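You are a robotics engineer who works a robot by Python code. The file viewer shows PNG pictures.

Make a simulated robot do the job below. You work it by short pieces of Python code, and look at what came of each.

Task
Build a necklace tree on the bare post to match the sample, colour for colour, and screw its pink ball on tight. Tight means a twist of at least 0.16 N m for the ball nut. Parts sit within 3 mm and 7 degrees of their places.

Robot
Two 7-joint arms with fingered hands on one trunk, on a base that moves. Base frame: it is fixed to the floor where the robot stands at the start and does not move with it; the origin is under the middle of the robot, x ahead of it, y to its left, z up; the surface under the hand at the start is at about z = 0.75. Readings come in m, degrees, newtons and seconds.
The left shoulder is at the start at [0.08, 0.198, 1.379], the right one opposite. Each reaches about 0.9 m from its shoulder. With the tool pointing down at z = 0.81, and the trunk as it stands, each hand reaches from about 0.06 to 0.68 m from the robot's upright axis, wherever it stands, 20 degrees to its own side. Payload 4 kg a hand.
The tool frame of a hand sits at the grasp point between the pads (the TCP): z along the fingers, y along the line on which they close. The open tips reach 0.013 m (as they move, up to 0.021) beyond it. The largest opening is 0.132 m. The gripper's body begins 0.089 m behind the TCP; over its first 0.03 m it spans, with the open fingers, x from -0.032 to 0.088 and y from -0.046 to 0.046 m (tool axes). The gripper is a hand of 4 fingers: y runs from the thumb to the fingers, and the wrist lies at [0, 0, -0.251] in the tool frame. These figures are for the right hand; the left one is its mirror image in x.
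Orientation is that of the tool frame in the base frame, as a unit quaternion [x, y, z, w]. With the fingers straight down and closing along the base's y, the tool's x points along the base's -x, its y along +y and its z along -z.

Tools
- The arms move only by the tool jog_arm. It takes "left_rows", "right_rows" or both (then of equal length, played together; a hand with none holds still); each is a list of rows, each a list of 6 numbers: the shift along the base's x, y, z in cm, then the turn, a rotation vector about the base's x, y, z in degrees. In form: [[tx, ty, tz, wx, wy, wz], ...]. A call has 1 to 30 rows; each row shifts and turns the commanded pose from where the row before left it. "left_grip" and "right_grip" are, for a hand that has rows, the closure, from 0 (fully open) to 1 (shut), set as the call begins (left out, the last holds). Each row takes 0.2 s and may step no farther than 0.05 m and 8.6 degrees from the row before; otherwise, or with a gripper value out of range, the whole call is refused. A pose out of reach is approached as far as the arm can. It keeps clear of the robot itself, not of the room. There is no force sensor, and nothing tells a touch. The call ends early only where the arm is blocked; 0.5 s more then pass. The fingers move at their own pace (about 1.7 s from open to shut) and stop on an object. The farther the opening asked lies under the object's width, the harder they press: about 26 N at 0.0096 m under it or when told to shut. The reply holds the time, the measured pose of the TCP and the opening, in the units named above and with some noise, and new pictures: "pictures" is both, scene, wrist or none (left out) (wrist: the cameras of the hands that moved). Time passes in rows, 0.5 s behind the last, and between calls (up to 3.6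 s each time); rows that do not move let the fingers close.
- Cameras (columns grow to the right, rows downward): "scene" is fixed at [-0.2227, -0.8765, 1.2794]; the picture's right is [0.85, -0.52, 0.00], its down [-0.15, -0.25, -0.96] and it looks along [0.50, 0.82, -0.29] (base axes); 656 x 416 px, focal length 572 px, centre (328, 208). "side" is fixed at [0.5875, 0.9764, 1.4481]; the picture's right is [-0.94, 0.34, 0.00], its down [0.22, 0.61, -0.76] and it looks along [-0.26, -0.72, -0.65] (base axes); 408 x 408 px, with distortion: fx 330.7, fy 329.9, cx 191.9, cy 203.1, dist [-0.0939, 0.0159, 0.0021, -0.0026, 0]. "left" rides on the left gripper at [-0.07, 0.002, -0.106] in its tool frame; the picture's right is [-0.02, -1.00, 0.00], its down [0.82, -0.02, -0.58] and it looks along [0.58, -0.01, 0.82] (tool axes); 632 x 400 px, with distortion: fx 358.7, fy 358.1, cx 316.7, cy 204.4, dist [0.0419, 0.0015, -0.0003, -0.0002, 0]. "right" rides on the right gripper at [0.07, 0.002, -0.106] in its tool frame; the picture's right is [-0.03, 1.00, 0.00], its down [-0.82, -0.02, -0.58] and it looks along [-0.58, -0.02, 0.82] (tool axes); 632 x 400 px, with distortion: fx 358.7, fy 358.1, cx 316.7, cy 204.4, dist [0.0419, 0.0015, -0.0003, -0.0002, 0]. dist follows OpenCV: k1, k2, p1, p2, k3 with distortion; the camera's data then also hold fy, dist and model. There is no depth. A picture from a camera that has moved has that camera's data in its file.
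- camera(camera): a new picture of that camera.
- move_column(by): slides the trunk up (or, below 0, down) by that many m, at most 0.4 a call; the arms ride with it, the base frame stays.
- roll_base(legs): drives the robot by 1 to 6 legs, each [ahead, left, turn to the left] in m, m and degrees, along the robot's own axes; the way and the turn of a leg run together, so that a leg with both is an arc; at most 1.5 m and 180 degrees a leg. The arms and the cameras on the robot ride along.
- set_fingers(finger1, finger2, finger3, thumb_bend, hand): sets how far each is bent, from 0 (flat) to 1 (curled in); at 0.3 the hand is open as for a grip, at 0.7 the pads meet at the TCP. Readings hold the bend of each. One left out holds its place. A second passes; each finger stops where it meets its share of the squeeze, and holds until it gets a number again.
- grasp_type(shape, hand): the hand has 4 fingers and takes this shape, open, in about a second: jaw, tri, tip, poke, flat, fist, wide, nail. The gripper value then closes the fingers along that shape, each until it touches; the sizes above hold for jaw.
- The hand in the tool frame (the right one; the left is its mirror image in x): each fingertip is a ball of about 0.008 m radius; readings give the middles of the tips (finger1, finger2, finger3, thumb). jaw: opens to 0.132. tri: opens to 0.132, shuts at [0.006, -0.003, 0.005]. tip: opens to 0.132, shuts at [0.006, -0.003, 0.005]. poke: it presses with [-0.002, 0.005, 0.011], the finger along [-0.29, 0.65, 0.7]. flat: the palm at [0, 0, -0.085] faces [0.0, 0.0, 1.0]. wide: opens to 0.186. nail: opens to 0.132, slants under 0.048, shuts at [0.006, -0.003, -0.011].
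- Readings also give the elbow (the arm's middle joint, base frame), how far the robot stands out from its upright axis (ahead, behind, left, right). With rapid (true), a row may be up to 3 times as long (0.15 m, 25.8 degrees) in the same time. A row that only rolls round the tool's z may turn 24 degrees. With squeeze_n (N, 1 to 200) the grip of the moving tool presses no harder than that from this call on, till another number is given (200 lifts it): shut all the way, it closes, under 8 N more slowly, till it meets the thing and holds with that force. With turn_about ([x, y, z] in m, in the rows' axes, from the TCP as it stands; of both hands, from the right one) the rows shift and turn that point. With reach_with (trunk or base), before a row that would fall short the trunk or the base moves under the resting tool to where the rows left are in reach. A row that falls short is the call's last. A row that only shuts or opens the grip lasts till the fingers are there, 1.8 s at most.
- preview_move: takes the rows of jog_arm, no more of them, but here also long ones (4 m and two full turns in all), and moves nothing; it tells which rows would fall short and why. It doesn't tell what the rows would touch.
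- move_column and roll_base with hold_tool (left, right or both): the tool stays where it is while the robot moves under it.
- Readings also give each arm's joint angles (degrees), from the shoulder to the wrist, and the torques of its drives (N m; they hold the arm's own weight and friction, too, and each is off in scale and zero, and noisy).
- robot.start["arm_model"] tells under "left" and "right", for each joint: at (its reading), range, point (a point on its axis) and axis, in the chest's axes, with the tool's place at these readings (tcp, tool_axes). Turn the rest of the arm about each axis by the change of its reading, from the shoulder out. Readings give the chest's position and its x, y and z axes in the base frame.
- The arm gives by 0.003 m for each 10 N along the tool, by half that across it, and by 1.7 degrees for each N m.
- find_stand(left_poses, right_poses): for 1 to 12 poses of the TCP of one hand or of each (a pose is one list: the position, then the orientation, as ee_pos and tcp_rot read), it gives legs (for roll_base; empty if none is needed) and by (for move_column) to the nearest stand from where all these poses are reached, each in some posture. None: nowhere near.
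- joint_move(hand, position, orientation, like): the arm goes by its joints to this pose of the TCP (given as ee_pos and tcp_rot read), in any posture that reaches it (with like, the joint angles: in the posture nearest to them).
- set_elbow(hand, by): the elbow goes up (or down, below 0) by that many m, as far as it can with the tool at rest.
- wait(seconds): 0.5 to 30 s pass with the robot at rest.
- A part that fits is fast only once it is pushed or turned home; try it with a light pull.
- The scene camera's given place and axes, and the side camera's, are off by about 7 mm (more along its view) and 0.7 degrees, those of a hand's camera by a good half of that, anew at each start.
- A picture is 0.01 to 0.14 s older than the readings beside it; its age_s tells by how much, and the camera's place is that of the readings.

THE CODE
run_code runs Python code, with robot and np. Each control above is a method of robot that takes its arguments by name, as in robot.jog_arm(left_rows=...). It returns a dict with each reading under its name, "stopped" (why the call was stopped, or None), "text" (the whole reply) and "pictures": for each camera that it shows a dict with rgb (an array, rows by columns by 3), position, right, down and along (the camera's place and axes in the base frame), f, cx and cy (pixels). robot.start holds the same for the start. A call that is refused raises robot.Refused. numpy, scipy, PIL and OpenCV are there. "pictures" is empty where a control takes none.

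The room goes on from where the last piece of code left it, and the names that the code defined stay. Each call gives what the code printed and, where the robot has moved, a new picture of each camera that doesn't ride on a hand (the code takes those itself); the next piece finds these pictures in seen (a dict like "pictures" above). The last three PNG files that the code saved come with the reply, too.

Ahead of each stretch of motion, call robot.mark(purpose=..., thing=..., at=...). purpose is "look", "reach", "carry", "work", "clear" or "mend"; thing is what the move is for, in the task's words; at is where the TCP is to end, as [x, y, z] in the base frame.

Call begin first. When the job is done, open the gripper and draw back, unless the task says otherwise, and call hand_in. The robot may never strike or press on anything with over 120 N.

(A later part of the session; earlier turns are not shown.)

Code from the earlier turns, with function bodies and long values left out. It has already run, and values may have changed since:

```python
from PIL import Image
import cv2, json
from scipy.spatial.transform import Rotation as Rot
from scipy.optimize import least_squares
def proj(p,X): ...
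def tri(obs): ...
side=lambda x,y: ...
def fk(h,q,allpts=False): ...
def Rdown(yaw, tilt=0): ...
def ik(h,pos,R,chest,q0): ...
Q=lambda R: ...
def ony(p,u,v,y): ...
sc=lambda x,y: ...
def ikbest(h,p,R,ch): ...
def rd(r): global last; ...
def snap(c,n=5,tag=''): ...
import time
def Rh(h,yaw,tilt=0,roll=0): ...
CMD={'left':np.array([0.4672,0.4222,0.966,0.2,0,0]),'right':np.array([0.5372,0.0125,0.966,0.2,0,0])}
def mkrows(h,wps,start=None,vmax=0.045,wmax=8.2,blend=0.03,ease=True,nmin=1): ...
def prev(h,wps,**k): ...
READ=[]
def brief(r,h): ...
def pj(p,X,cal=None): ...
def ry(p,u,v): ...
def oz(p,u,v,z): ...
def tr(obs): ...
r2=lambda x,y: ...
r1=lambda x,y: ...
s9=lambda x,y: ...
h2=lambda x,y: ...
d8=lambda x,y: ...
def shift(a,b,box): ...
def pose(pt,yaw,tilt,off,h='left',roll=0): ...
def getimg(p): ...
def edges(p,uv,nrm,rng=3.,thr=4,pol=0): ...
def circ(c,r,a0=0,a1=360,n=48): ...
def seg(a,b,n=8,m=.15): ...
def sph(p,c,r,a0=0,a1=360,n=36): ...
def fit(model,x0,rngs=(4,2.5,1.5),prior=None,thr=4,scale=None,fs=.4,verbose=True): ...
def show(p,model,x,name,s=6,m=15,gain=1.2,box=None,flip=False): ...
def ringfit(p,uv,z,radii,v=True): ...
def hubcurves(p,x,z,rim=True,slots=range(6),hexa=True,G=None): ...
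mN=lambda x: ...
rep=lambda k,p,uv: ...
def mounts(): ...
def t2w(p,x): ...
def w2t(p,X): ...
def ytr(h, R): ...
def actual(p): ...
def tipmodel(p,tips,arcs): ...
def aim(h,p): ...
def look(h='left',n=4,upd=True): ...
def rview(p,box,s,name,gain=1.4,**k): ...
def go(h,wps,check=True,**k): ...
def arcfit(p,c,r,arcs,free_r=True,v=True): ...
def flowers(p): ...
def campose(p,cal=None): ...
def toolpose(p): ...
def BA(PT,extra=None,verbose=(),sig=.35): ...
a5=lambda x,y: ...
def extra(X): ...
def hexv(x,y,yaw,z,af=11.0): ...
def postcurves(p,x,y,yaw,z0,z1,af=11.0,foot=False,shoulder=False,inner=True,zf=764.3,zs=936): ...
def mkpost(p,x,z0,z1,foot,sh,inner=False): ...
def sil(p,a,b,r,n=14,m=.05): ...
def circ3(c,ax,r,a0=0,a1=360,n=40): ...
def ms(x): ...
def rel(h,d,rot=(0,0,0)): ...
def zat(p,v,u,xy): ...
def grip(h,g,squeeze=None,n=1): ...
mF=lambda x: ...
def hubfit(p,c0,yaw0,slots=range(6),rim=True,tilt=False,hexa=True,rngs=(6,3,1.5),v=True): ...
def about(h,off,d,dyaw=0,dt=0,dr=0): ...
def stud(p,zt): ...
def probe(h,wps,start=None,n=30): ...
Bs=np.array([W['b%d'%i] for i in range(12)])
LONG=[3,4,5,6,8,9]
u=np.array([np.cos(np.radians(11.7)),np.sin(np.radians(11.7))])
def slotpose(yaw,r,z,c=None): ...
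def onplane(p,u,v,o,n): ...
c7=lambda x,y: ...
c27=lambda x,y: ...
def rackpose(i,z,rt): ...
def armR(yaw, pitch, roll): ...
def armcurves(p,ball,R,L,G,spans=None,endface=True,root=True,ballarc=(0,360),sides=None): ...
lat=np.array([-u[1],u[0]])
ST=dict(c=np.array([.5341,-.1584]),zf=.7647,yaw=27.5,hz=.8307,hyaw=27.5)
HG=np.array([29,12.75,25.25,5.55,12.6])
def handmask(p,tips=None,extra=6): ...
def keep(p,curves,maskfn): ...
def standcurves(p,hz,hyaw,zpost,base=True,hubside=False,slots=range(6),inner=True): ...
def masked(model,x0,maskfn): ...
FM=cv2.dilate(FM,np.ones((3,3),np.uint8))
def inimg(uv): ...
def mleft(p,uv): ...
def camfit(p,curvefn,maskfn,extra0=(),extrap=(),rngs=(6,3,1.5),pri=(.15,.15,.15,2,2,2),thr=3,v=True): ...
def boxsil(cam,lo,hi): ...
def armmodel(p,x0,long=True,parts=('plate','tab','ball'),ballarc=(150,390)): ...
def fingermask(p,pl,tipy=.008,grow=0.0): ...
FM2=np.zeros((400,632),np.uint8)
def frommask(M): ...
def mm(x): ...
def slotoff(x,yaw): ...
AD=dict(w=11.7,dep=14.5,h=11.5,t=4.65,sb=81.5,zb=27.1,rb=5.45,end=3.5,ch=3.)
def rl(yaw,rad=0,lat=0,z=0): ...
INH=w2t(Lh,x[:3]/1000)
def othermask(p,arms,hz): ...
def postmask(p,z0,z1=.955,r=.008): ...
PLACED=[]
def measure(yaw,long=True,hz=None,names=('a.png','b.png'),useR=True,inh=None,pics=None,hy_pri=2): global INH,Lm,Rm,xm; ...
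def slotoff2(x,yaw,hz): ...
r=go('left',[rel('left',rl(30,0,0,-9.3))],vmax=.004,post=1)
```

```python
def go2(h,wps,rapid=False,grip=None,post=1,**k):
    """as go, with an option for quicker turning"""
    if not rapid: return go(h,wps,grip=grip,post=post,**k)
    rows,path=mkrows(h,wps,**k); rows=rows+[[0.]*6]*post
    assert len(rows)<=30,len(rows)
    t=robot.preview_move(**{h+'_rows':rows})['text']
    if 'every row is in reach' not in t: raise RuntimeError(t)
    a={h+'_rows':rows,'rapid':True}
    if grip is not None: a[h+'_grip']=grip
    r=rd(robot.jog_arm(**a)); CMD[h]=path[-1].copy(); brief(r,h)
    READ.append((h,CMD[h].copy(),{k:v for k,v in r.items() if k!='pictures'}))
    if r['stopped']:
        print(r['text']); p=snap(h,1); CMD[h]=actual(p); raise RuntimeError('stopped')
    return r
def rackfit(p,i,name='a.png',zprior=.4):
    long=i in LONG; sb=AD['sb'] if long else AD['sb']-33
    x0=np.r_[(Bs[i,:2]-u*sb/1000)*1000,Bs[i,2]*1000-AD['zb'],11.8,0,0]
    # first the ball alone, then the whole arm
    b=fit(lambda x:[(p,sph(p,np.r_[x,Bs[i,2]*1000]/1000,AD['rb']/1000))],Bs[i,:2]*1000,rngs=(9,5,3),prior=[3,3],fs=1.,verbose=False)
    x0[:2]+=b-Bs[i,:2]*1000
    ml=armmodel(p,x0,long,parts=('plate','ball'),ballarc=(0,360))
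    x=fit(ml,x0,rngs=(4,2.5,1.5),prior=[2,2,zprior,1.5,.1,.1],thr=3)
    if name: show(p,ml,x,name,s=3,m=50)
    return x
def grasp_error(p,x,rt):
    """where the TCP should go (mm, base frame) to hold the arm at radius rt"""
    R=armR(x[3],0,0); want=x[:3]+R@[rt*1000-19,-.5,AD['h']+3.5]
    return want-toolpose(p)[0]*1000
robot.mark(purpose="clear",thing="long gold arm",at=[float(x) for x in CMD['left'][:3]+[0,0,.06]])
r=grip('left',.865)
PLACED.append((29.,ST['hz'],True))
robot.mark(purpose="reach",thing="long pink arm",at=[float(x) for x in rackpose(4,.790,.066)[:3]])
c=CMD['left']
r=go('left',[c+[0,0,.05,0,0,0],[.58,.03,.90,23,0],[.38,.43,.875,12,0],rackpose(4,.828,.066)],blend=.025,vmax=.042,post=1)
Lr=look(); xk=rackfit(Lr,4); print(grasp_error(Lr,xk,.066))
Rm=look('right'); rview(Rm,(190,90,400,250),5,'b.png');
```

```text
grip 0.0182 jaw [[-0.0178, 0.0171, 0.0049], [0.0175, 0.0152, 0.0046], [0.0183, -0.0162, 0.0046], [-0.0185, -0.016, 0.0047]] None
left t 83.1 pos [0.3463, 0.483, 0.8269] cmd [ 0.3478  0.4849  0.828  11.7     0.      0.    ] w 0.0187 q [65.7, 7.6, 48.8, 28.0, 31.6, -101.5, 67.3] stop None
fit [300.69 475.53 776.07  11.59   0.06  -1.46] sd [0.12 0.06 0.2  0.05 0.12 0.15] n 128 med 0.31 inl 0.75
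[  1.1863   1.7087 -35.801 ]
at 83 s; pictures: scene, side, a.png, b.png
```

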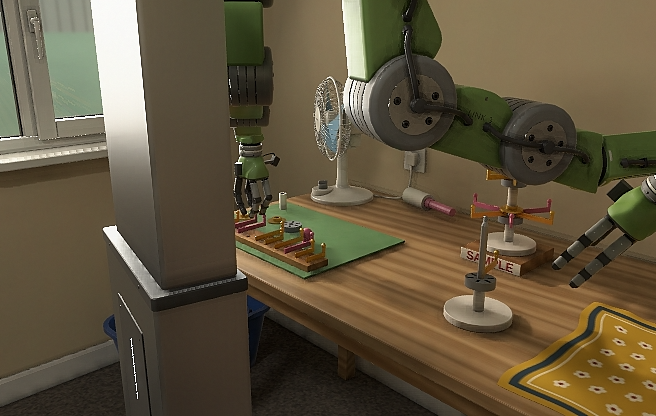

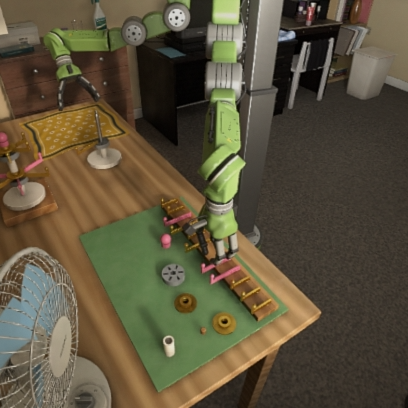

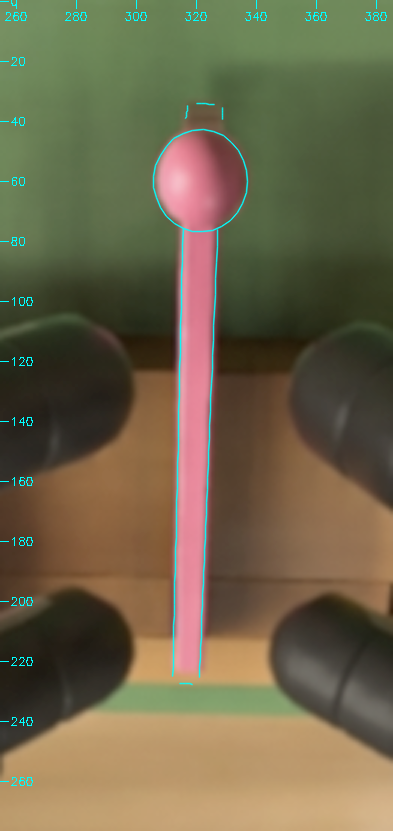

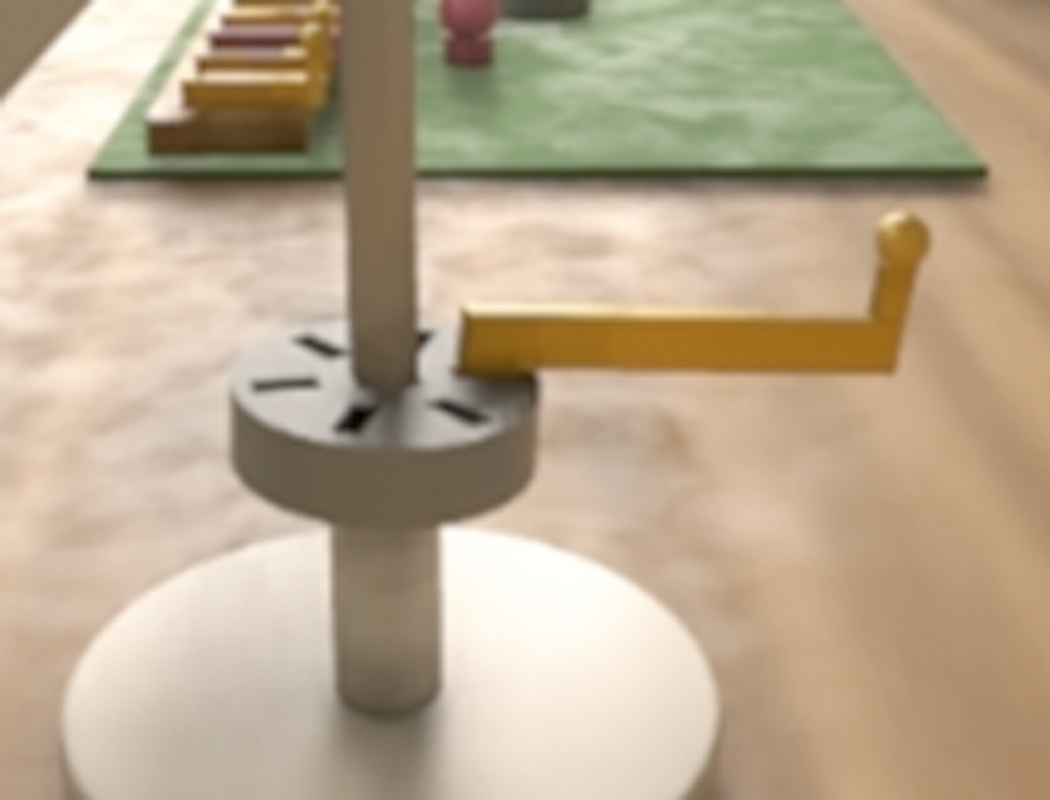

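```python
Bs[:,2]=.8025
def descend(i,d,rt=.066):
    r=go('left',[rel('left',[d[0],d[1],d[2]*.4]),rel('left',d)],vmax=.014,post=1,blend=.01)
    p=look(); x=rackfit(p,i,zprior=.7); e=grasp_error(p,x,rt); print('grasp err rad,lat,z',np.round([e[:2]@u,e[:2]@lat,e[2]],2)); return e,x
e,xk=descend(4,[1.0,1.4,-36.5])
```

```text
left t 84.3 pos [0.3479, 0.4848, 0.7917] cmd [ 0.3488  0.4863  0.7915 11.7     0.      0.    ] w 0.0187 q [65.6, 13.0, 40.2, 25.3, 28.2, -93.8, 64.0] stop None
fit [301.19 474.79 774.    11.83   0.09   0.33] sd [0.11 0.04 0.14 0.05 0.09 0.13] n 126 med 0.22 inl 0.88
grasp err rad,lat,z [-1.28 -0.24 -2.63]
at 84 s; pictures: scene, side, a.png
```

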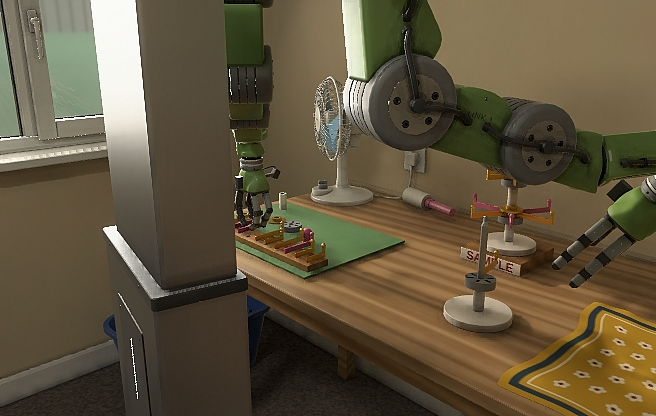

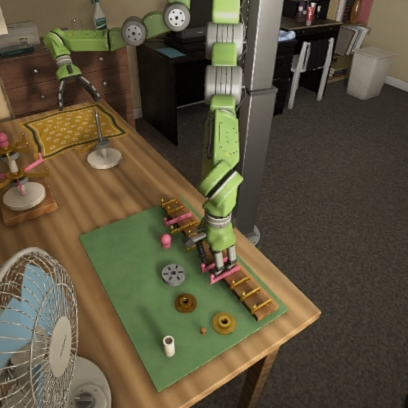

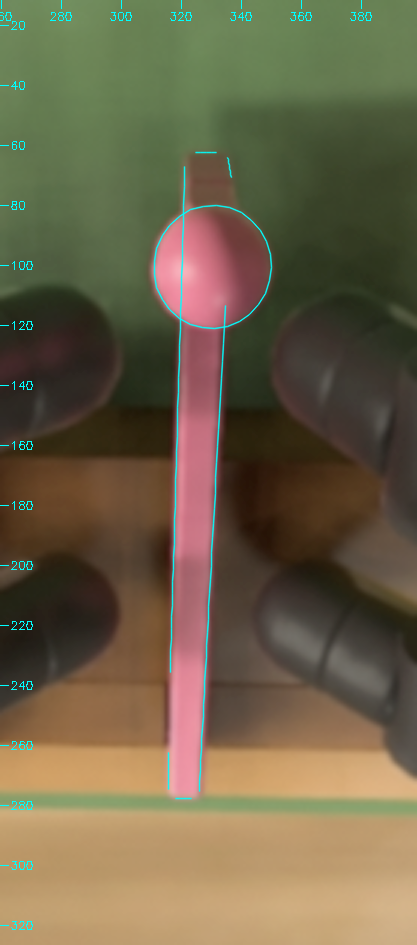

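```python
def close_and_lift():
    global INH
    r=grip('left',1.0,squeeze=18)
def inhand(p,long=True,inh=(.0467,.0004,.0144),name=None):
    x0=np.r_[t2w(p,inh)*1000,actual(p)[3]+.5,0,0]
    ml=armmodel(p,x0,long,parts=('plate','ball'),ballarc=(160,380))
    m=masked(ml,x0,frommask(FM2)); x=fit(m,x0,rngs=(6,3,1.5),prior=[2,2,1.5,2,.5,.7],thr=3)
    if name: show(p,m,x,name,s=3,m=40)
    return w2t(p,x[:3]/1000),x[3]-actual(p)[3]
def hover(yaw,hz,inh,dyaw=.6,gap=4.5):
    """TCP pose that puts the tab gap mm over its slot"""
    a=np.radians(yaw); o=np.r_[ST['c']+.019*np.array([np.cos(a),np.sin(a)]),hz+(AD['dep']+gap)/1000]
    return pose(o,yaw-dyaw,0,inh)
r=go('left',[rel('left',rl(11.7,-.8,-.2,-2.3))],quiet=True)
close_and_lift()
p=look(); INH,dy=inhand(p,name='b.png'); print(INH,dy)
hv=hover(-271.,ST['hz'],INH)
robot.mark(purpose="carry",thing="long pink arm to the lower hub",at=[float(x) for x in hv[:3]-[0,0,.019]])
c=CMD['left']
r=go('left',[c+[0,0,.022,0,0,0]],vmax=.011,quiet=True)
wps=[c+[0,0,.085,0,0,0],[.53,.03,.905,-255,0],hv+[0,.012,.028,0,0,0],hv+[0,0,.014,0,0,0]]
r=go2('left',wps,rapid=True,vmax=.045,wmax=13,blend=.03,post=0)
r=go('left',[hv],vmax=.006,post=1)
off=measure(89.)
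```

```text
grip 0.0028 jaw [[-0.0178, 0.0063, 0.0054], [0.0181, 0.0068, 0.0042], [0.0181, -0.0082, 0.0057], [-0.0184, -0.0076, 0.0043]] None
fit [300.73 475.19 773.9   11.19  -0.23  -2.4 ] sd [0.14 0.06 0.16 0.04 0.14 0.11] n 90 med 0.19 inl 0.81
[0.0478 0.0006 0.0139] -0.6573644583050822
left t 93.3 pos [0.538, -0.0936, 0.8806] cmd [   0.5363   -0.0917    0.879  -271.6       0.        0.    ] w 0.0028 q [-19.4, -11.1, 52.0, 60.5, 44.8, -126.6, -117.6] stop None
left t 95.1 pos [0.5355, -0.0931, 0.8655] cmd [   0.5363   -0.0917    0.865  -271.6       0.        0.    ] w 0.0028 q [-19.5, -10.7, 49.8, 60.5, 43.0, -123.7, -119.4] stop None
fit [ 0.27 -0.01 -0.14  1.39  1.71  4.05 26.31] sd [0.06 0.18 0.1  1.03 0.38 0.26 0.36] n 268 med 0.35 inl 0.77
fit [-0.89  0.13  0.04 -0.77 -4.1  -0.85 30.42] sd [0.15 0.1  0.14 0.38 0.57 0.21 0.23] n 133 med 0.19 inl 0.84
fit [ 533.91 -139.99  851.73 -272.17   -0.79   -0.97] sd [0.07 0.11 0.13 0.05 0.15 0.14] n 101 med 0.35 inl 0.85
slot yaw 88.4 arm yaw -272.2 OFF rad,lat,z [-0.81  0.47  5.09] inhand [47.9  0.8 13.9]
at 95 s; pictures: scene, side, b.png, a.png
```

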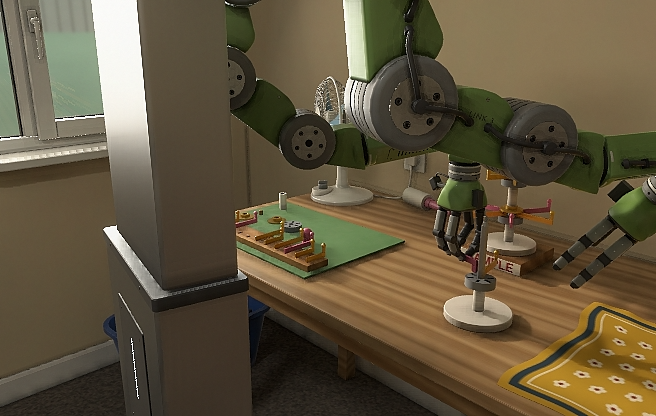

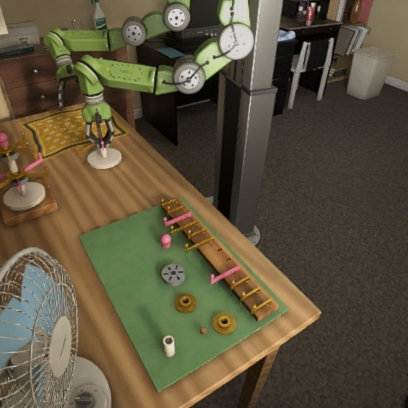

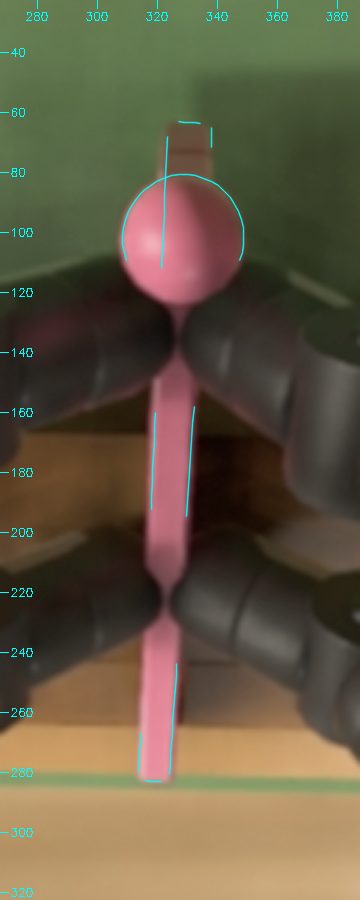

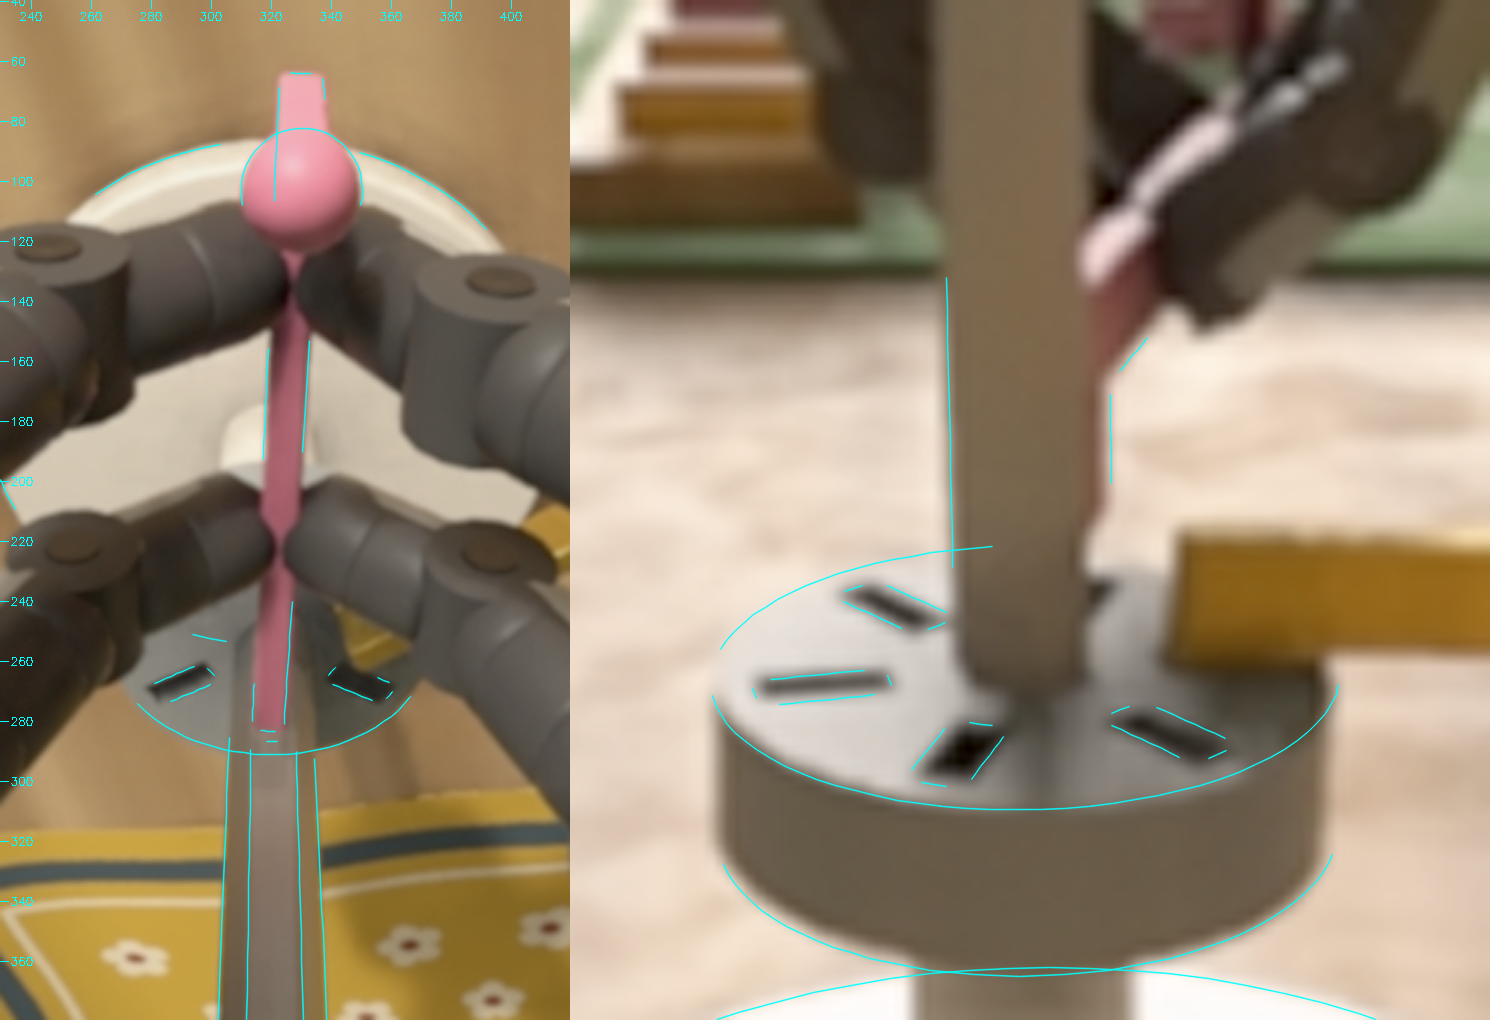

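```python
def fit(model,x0,rngs=(4,2.5,1.5),prior=None,thr=4,scale=None,fs=.4,verbose=True,xp=None,w=.6):
    x=np.array(x0,float); x0=x.copy() if xp is None else np.array(xp,float)
    for rng in rngs:
        M=[]
        for it in model(x):
            p,C=it[:2]; uv=pj(p,C); tg=np.gradient(uv,axis=0); tg/=np.linalg.norm(tg,axis=1)[:,None]+1e-12
            n=np.c_[tg[:,1],-tg[:,0]]; off,ok,st=edges(p,uv,n,rng,thr,it[2] if len(it)>2 else 0)
            M.append((uv+n*off[:,None],n,ok))
        its=model(x); pics=[]
        for it in its:
            if not any(it[0] is q for q in pics): pics.append(it[0])
        G=[[j for j,it in enumerate(its) if it[0] is q] for q in pics]
        E=[[np.concatenate([M[j][k] for j in g]) for k in range(3)] for g in G]
        f_=max(fs,rng/5)
        def raw(x):
            its=model(x)
            return np.concatenate([((pj(q,np.vstack([its[j][1] for j in g]))-e)*n).sum(1)[ok] for q,g,(e,n,ok) in zip(pics,G,E)])
        def f(x):
            r=raw(x); r=np.sign(r)*f_*np.sqrt(np.log1p((r/f_)**2))*w/.3
            return r if prior is None else np.r_[r,(x-x0)/np.array(prior)]
        def jac(x):
            f0=f(x); J=np.empty((len(f0),len(x)))
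            for i in range(len(x)):
                y=x.copy(); y[i]+=1e-3; J[:,i]=(f(y)-f0)/1e-3
            return J
        s=least_squares(f,x,jac=jac,max_nfev=25,xtol=1e-7,ftol=1e-4); x=s.x
    r=raw(x); global COV
    try: COV=np.linalg.inv(s.jac.T@s.jac); sd=np.sqrt(np.diag(COV))
    except: sd=x*np.nan
    if verbose: print('fit',x.round(2),'\n sd',sd.round(2),'n',len(r),'med',np.median(np.abs(r)).round(2),'inl',(np.abs(r)<.6).mean().round(2))
    return x
def hubR(hx): return Rot.from_rotvec(np.radians([hx[4],hx[5],0])).as_matrix()
def hubmodel(p,hz,slots=range(6)):
    c=ST['c']; t=campose(p)[1]; az=np.degrees(np.arctan2(t[1]-c[1],t[0]-c[0]))
    def m(hx):
        cs=hubcurves(p,[0,0,hx[3]],0,G=HG,hexa=False,slots=slots,rim=False)
        cs+=[(p,circ([0,0,0],.029,az+100,az+260,40)),(p,circ([0,0,0],.029,az-80,az+80,40)),(p,circ([0,0,-.016],.029,az-75,az+75,40))]
        R=hubR(hx); o=np.r_[c,hz]+np.array(hx[:3])/1000
        return [(q,C@R.T+o) for q,C in cs]
    return m
def fixedcurves(p,zpost,inner,base):
    c=ST['c']; t=campose(p)[1]; az=np.degrees(np.arctan2(t[1]-c[1],t[0]-c[0]))
    x=[c[0]*1000,c[1]*1000,ST['yaw']]
    out=mkpost(p,x,zpost[0]*1000,zpost[1]*1000,False,False,inner)(x,12.0) if zpost[1]>zpost[0] else []
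    if base: out+=[(p,circ([*c,ST['zf']-.0005],.0647,az+100,az+260,30)),(p,circ([*c,ST['zf']-.0115],.065,az-70,az+70,20))]
    return out
def othermask(p,arms,hz=None,droop=5):
    M=np.zeros(p['rgb'].shape[:2],np.uint8)
    for yaw,z,long in arms:
        L=104 if long else 71
        for lo,hi in (((12,-3,0),(L,3,13)),((L-10,-6,0),(L+3,6,33))):
            C=np.array([[a,b*(1+.012*(a-12)),c-(a-20)*np.radians(droop)*(c==0 and a>20)] for a in(lo[0],hi[0]) for b in(lo[1],hi[1]) for c in(lo[2],hi[2])])
            X=np.r_[ST['c'],z]+C@armR(yaw,0,0).T/1000
            R,t=campose(p)
            if ((X-t)@R[:,2]).min()<.02: continue
            cv2.fillConvexPoly(M,cv2.convexHull(np.clip(pj(p,X),-2000,2000).round().astype(np.int32)),1)
    return cv2.dilate(M,np.ones((3,3),np.uint8))
HX=np.array([0,0,0,29.,0,0]); DR=Rm['d'].copy()*0+np.array([.3,.1,.1,-.5,1.8,2.8])
def measure(yaw,long=True,hz=None,name='a.png',pics=None,FMl=None,v=False):
    global INH,Lm,Rm,xm,HX,DR,XJ
    hz=ST['hz'] if hz is None else hz
    Lm,Rm=(look(),look('right')) if pics is None else pics
    Rm['d']=DR.copy();Lm['d']=np.zeros(6)
    inh,dy,px=inhand(Lm,long,INH,full=True); INH=inh
    xo=np.r_[t2w(Lm,inh)*1000,actual(Lm)[3]+dy,0,0]
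    held=othermask(Rm,[(yaw,xo[2]/1000,long)],droop=0)
    tabm=np.zeros_like(held); Rr=armR(yaw,0,0)
    C=np.array([[a,b,c] for a in(-7,7) for b in(-3,3) for c in(-min(15.5,xo[2]-hz*1000),0)])@Rr.T+xo[:3]
    cv2.fillConvexPoly(tabm,cv2.convexHull(pj(Rm,C/1000).round().astype(np.int32)),1); tabm=cv2.dilate(tabm,np.ones((3,3),np.uint8))
    Mf=fingermask(Rm,Lm); Mo=othermask(Rm,PLACED); Mp=postmask(Rm,hz)
    MoL=othermask(Lm,PLACED); MpL=postmask(Lm,hz,min(hz+.1,.955),.0075); FMl=FM if FMl is None else FMl
    lowtier=hz<.86
    fixR=fixedcurves(Rm,(hz+.016,min(hz+.07,.935)),False,True); fixL=fixedcurves(Lm,(hz+.016,min(hz+.095,.935)),True,False)
    hR=hubmodel(Rm,hz); hL=hubmodel(Lm,hz)
    sub=lambda mod,x0,M:masked(mod,x0,frommask(M))
    def hubvis(mod,p,M):
        m1=sub(lambda h:mod(h)[:-1],HX,M); m2=sub(lambda h:mod(h)[-1:],HX,M if p is Lm else (Mf|Mo))
        return lambda h:m1(h)+m2(h)
    mhR=hubvis(hR,Rm,Mf|Mo|held|tabm|Mp); mhL=hubvis(hL,Lm,FMl|MoL|MpL)
    cR=sub(lambda _:fixR,None,Mf|Mo|held|tabm)(None); cL=sub(lambda _:fixL,None,FMl)(None) if fixL else []
    def stage(x):
        Lm['d']=x[:6].copy(); Rm['d']=x[6:12].copy(); return mhL(x[12:18])+cL+mhR(x[12:18])+cR
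    pri=np.r_[[.12]*3,[1.3]*3,[.15]*3,[1.]*3,.3,.3,.4,2,1.5,1.5]
    xp=np.r_[np.zeros(6),DR,0,0,0,HX[3],0,0]
    x=fit(stage,np.r_[np.zeros(6),DR,HX],rngs=(5,3),prior=pri,xp=xp,thr=3,verbose=False); stage(x)
    # the held arm: in-hand pose from the left picture, checked by the right one
    a0=np.r_[t2w(Lm,inh)*1000,actual(Lm)[3]+dy,0,0]
    behind=np.cos(np.radians(yaw-285))<-.5
    inside=a0[2]-hz*1000<AD['dep']-1
    aL=sub(armmodel(Lm,a0,long,parts=('plate','ball'),ballarc=(160,380)),a0,FM2)
    aR=sub(armmodel(Rm,a0,long,parts=('plate',) if inside else ('plate','tab')),a0,fingermask(Rm,Lm)|Mo|(Mp if behind else 0))
    def allm(x):
        s=stage(x[:18]); return s+aL(x[18:])+aR(x[18:])
    x=fit(allm,np.r_[x,a0],rngs=(2.5,1.5),prior=np.r_[pri,3,3,3,2,.7,.5],xp=np.r_[xp,a0],thr=3,verbose=v); cur=allm(x)
    XJ=x; HX=x[12:18].copy(); DR=x[6:12].copy(); xm=x[18:]; INH=w2t(Lm,xm[:3]/1000)
    def offs(x):
        hx=x[12:18]; sy=hx[3]+60*np.round((yaw-hx[3])/60); Rs=hubR(hx)@armR(sy,0,0)
        o=np.r_[ST['c'],hz]*1000+hx[:3]+Rs@[19,0,0]
        return (x[18:21]+armR(*x[21:24])@[0,0,-AD['dep']]-o)@Rs,sy
    off,sy=offs(x); J=np.array([(offs(x+1e-3*e)[0]-off)/1e-3 for e in np.eye(len(x))]).T
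    print('hub',HX.round(1),'slot yaw %.1f arm ypr'%sy,xm[3:].round(1),'dL',x[:6].round(1),'inhand',(INH*1000).round(1))
    print('OFF rad,lat,z',off.round(2),'+-',np.sqrt(np.diag(J@COV@J.T)).round(2))
    a=show(Lm,lambda _:cur,None,None,s=3,box=(230,40,420,380),gain=1.4)
    uv=pj(Rm,[*ST['c'],hz+.008])[0].astype(int)
    b=show(Rm,lambda _:cur,None,None,s=10,box=(uv[0]-46,uv[1]-42,uv[0]+46,uv[1]+60),flip=True,gain=1.4)
    H=max(a.shape[0],b.shape[0]); pad=lambda i:np.pad(i,((0,H-i.shape[0]),(0,0),(0,0)))
    if name: Image.fromarray(np.hstack([pad(a),pad(b)])).save(name)
    return off
def inhand(p,long=True,inh=(.0467,.0004,.0144),name=None,full=False):
    x0=np.r_[t2w(p,inh)*1000,actual(p)[3],0,0]
    ml=armmodel(p,x0,long,parts=('plate','ball'),ballarc=(160,380))
    m=masked(ml,x0,frommask(FM2)); x=fit(m,x0,rngs=(6,3,1.5),prior=[2,2,1.5,2,.4,.4],thr=3,verbose=False)
    if name: show(p,m,x,name,s=3,m=40)
    o=(w2t(p,x[:3]/1000),x[3]-actual(p)[3])
    return o+(x,) if full else o
t0=time.time(); off=measure(89.,v=True); print(time.time()-t0)
```

```text
fit [  -0.01   -0.03   -0.01   -0.43   -1.11   -1.75    0.38    0.18    0.03   -0.1     2.83    2.82    0.18    0.34    0.11   28.34   -0.96    2.44  533.94
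 -140.22  852.16 -272.14   -0.06   -0.85] 
 sd [0.11 0.08 0.1  0.27 0.45 0.4  0.09 0.11 0.09 0.62 0.64 0.48 0.1  0.24 0.2  0.26 0.27 0.18 0.09 0.34 0.31 0.13 0.2  0.17] n 419 med 0.19 inl 0.93
hub [ 0.2  0.3  0.1 28.3 -1.   2.4] slot yaw 88.3 arm ypr [-272.1   -0.1   -0.8] dL [-0.  -0.  -0.  -0.4 -1.1 -1.8] inhand [48.   0.6 14.2]
OFF rad,lat,z [-1.3   0.88  5.7 ] +- [0.27 0.15 0.3 ]
7.0179548263549805
at 95 s; pictures: a.png
```

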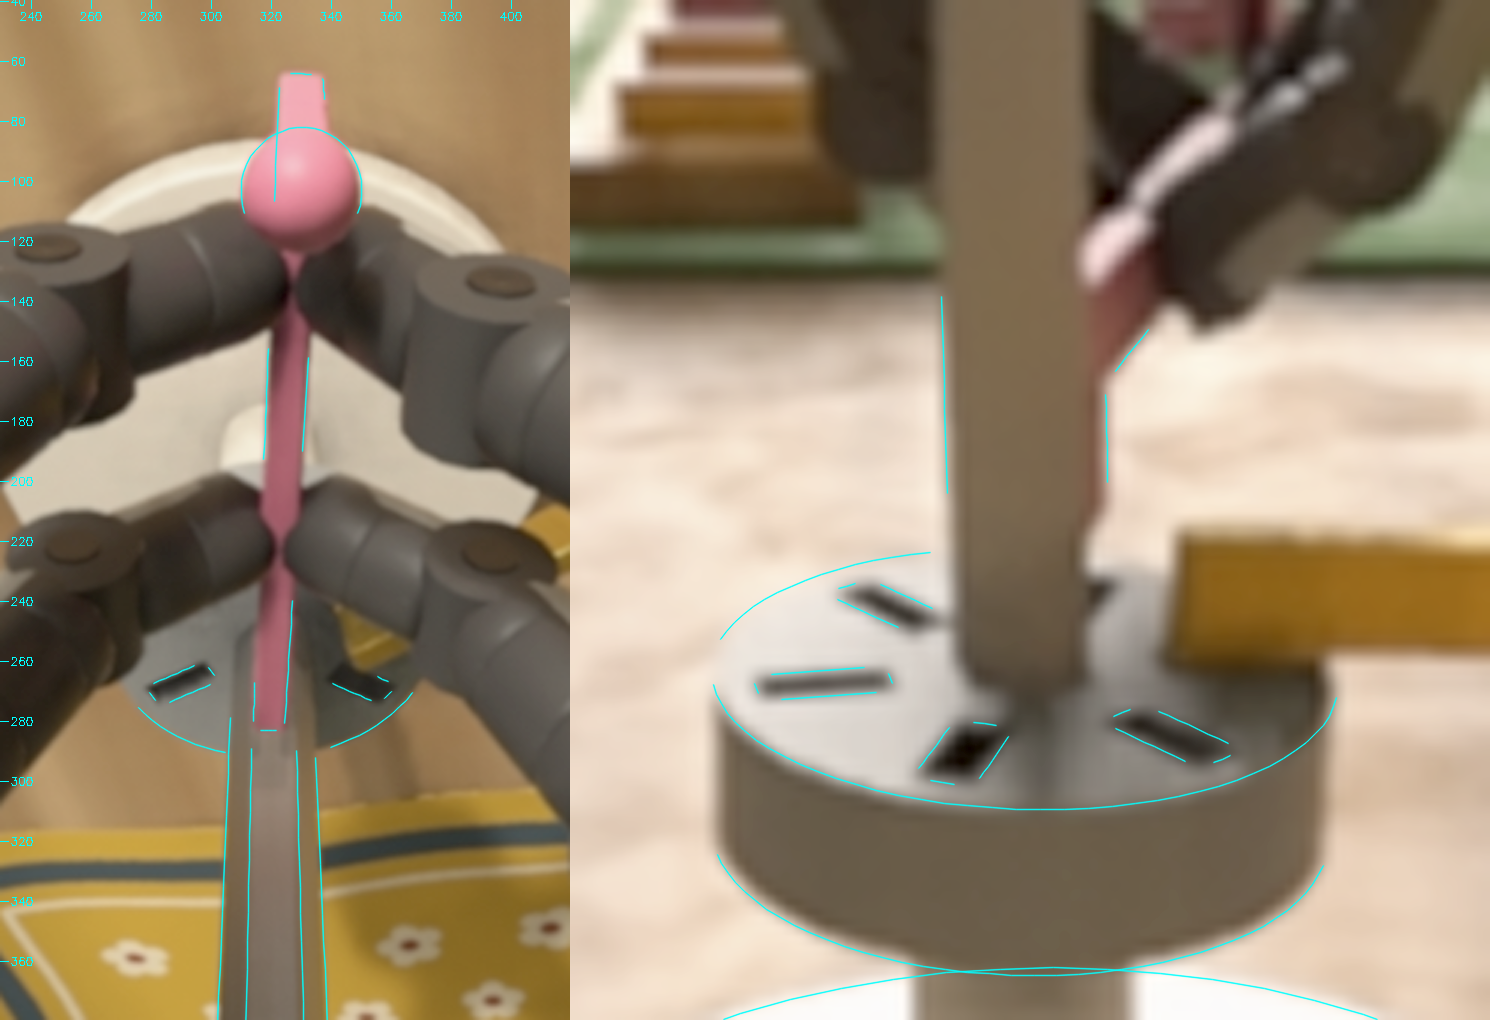

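```python
r=go('left',[rel('left',rl(88.3,1.0,-.7,-3.5))],post=1)
off=measure(89.)
```

```text
left t 95.8 pos [0.5381, -0.0911, 0.8616] cmd [   0.5371   -0.0907    0.8615 -271.6       0.        0.    ] w 0.0028 q [-19.1, -10.4, 49.2, 60.3, 42.6, -123.0, -120.1] stop None
hub [ 0.2  0.3  0.3 28.5 -1.   2.4] slot yaw 88.5 arm ypr [-272.1   -0.1   -0.8] dL [ 0.   0.   0.  -0.5 -2.1 -1.9] inhand [48.   0.5 14.1]
OFF rad,lat,z [ 0.91 -0.65  2.31] +- [0.3  0.15 0.32]
at 96 s; pictures: scene, side, a.png
```

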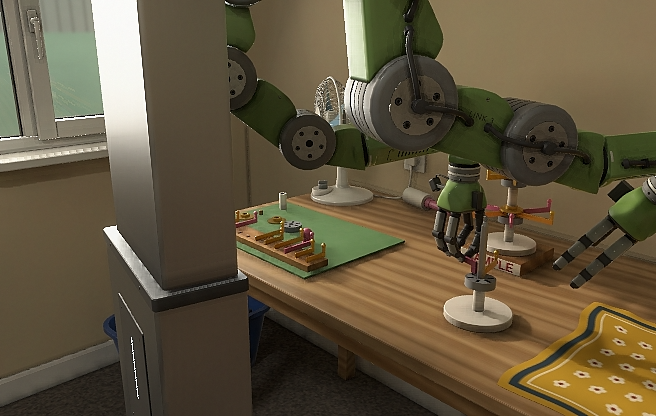

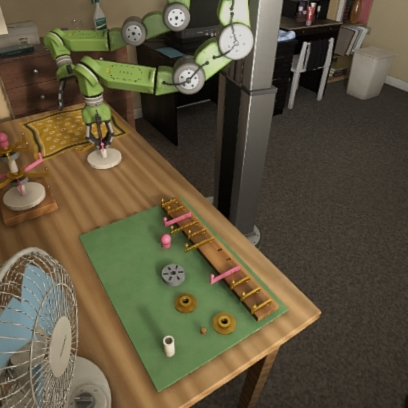

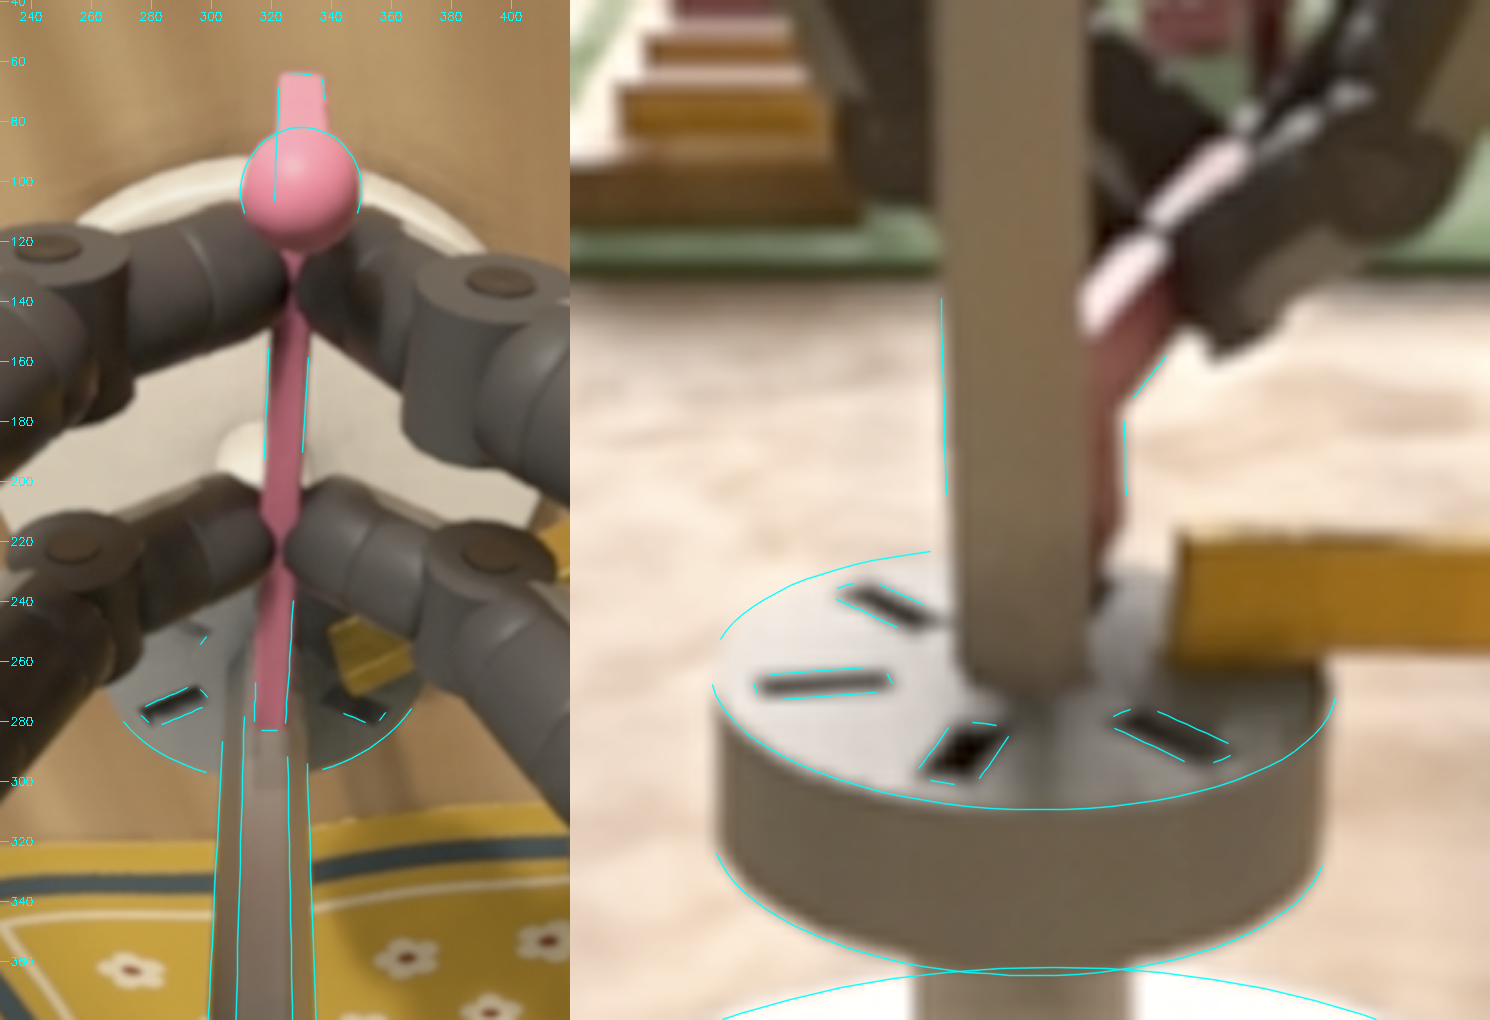

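```python
robot.mark(purpose="work",thing="long pink arm: tab into the hub's slot",at=[float(x) for x in CMD['left'][:3]-[0,0,.0175]])
r=go('left',[rel('left',rl(88.3,-.25,.4,-2.0)),rel('left',rl(88.3,-.25,.4,-5.5))],vmax=.002,post=1,blend=0)
off=measure(89.)
```

```text
left t 97.0 pos [0.5375, -0.0925, 0.8567] cmd [   0.5367   -0.0909    0.856  -271.6       0.        0.    ] w 0.0028 q [-19.2, -10.2, 48.5, 60.2, 41.9, -121.9, -120.6] stop None
hub [ 0.3  0.3  0.3 28.2 -1.4  2.4] slot yaw 88.2 arm ypr [-272.     0.1   -0.9] dL [ 0.  -0.1 -0.  -0.2 -1.2 -1.4] inhand [48.   0.5 14.2]
OFF rad,lat,z [ 0.96 -0.39 -1.74] +- [0.33 0.15 0.33]
at 97 s; pictures: scene, side, a.png
```

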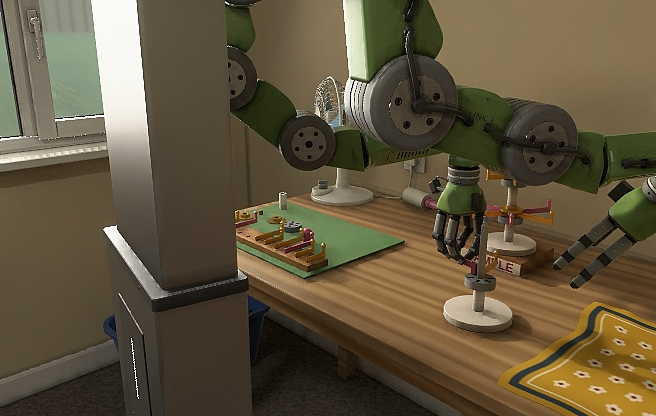

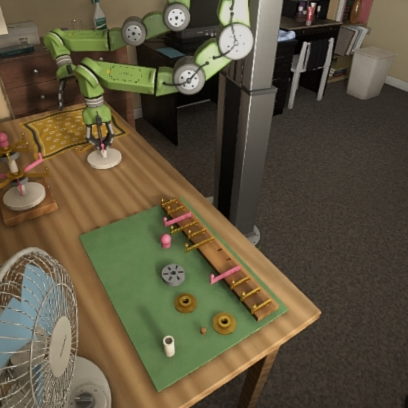

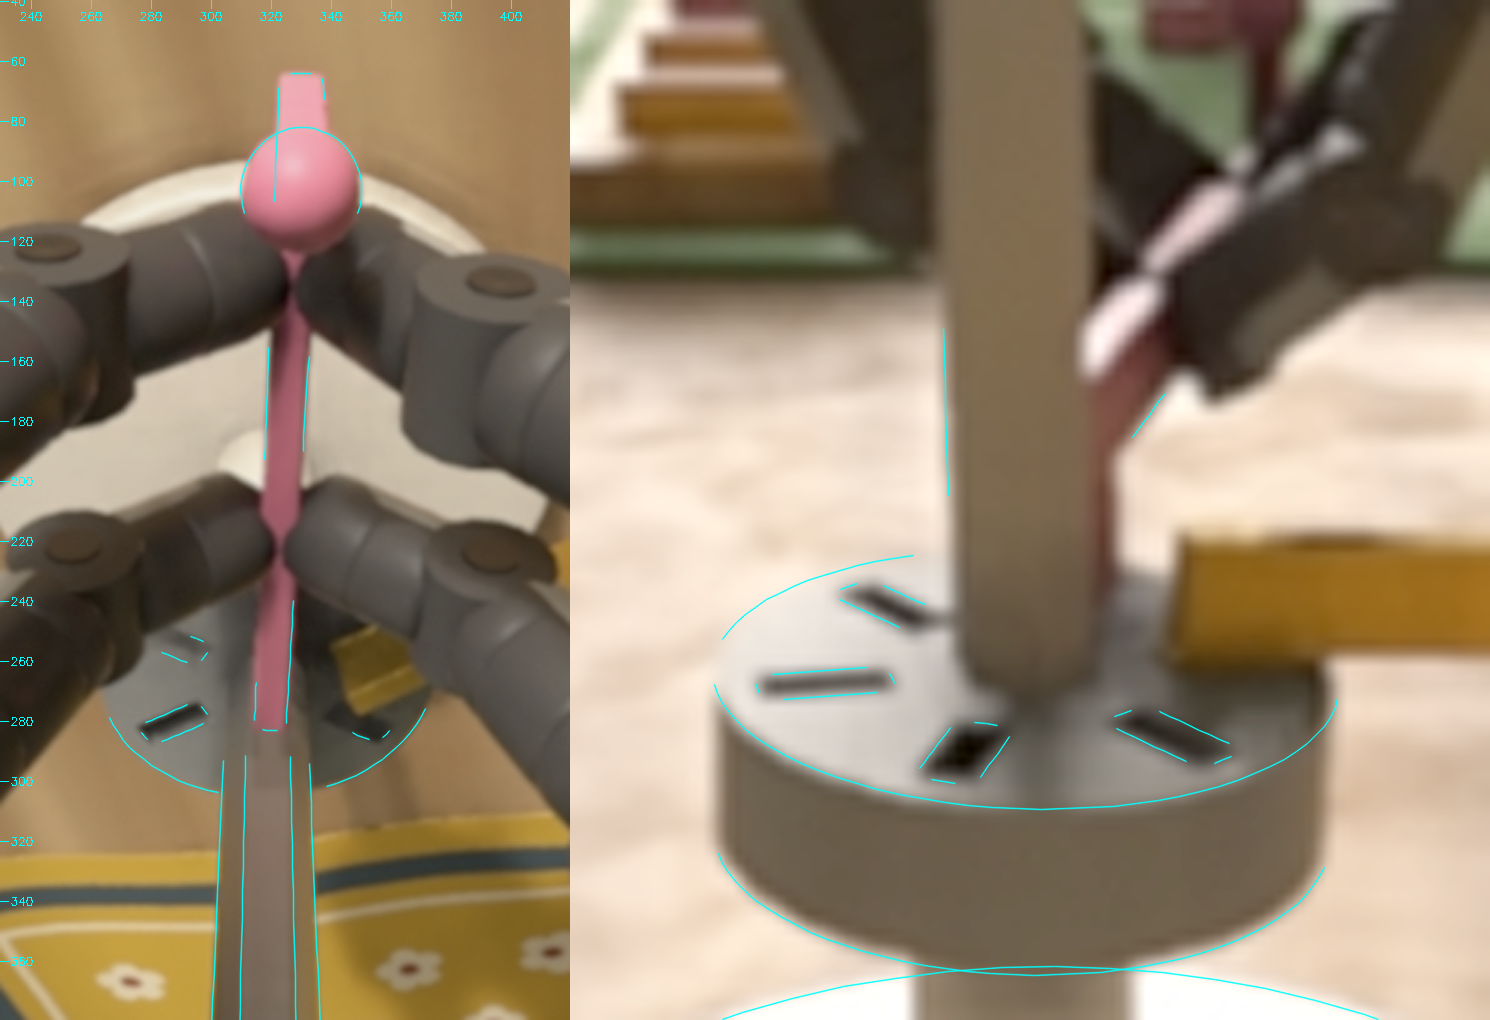

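```python
r=go('left',[rel('left',rl(88.3,-.6,.1,-.5)),rel('left',rl(88.3,-.6,.1,-5))],vmax=.002,post=1,blend=0)
off=measure(89.)
```

```text
left t 98.1 pos [0.5374, -0.0932, 0.8524] cmd [   0.5365   -0.0915    0.851  -271.6       0.        0.    ] w 0.0028 q [-19.3, -9.9, 47.8, 60.0, 41.4, -121.0, -121.1] stop None
hub [ 0.2  0.3  0.4 28.2 -1.8  2.4] slot yaw 88.2 arm ypr [-272.     0.    -0.8] dL [ 0.  -0.  -0.  -0.1 -1.8 -1.3] inhand [48.   0.4 14.1]
OFF rad,lat,z [ 0.6  -0.38 -6.27] +- [0.33 0.14 0.33]
at 98 s; pictures: scene, side, a.png
```

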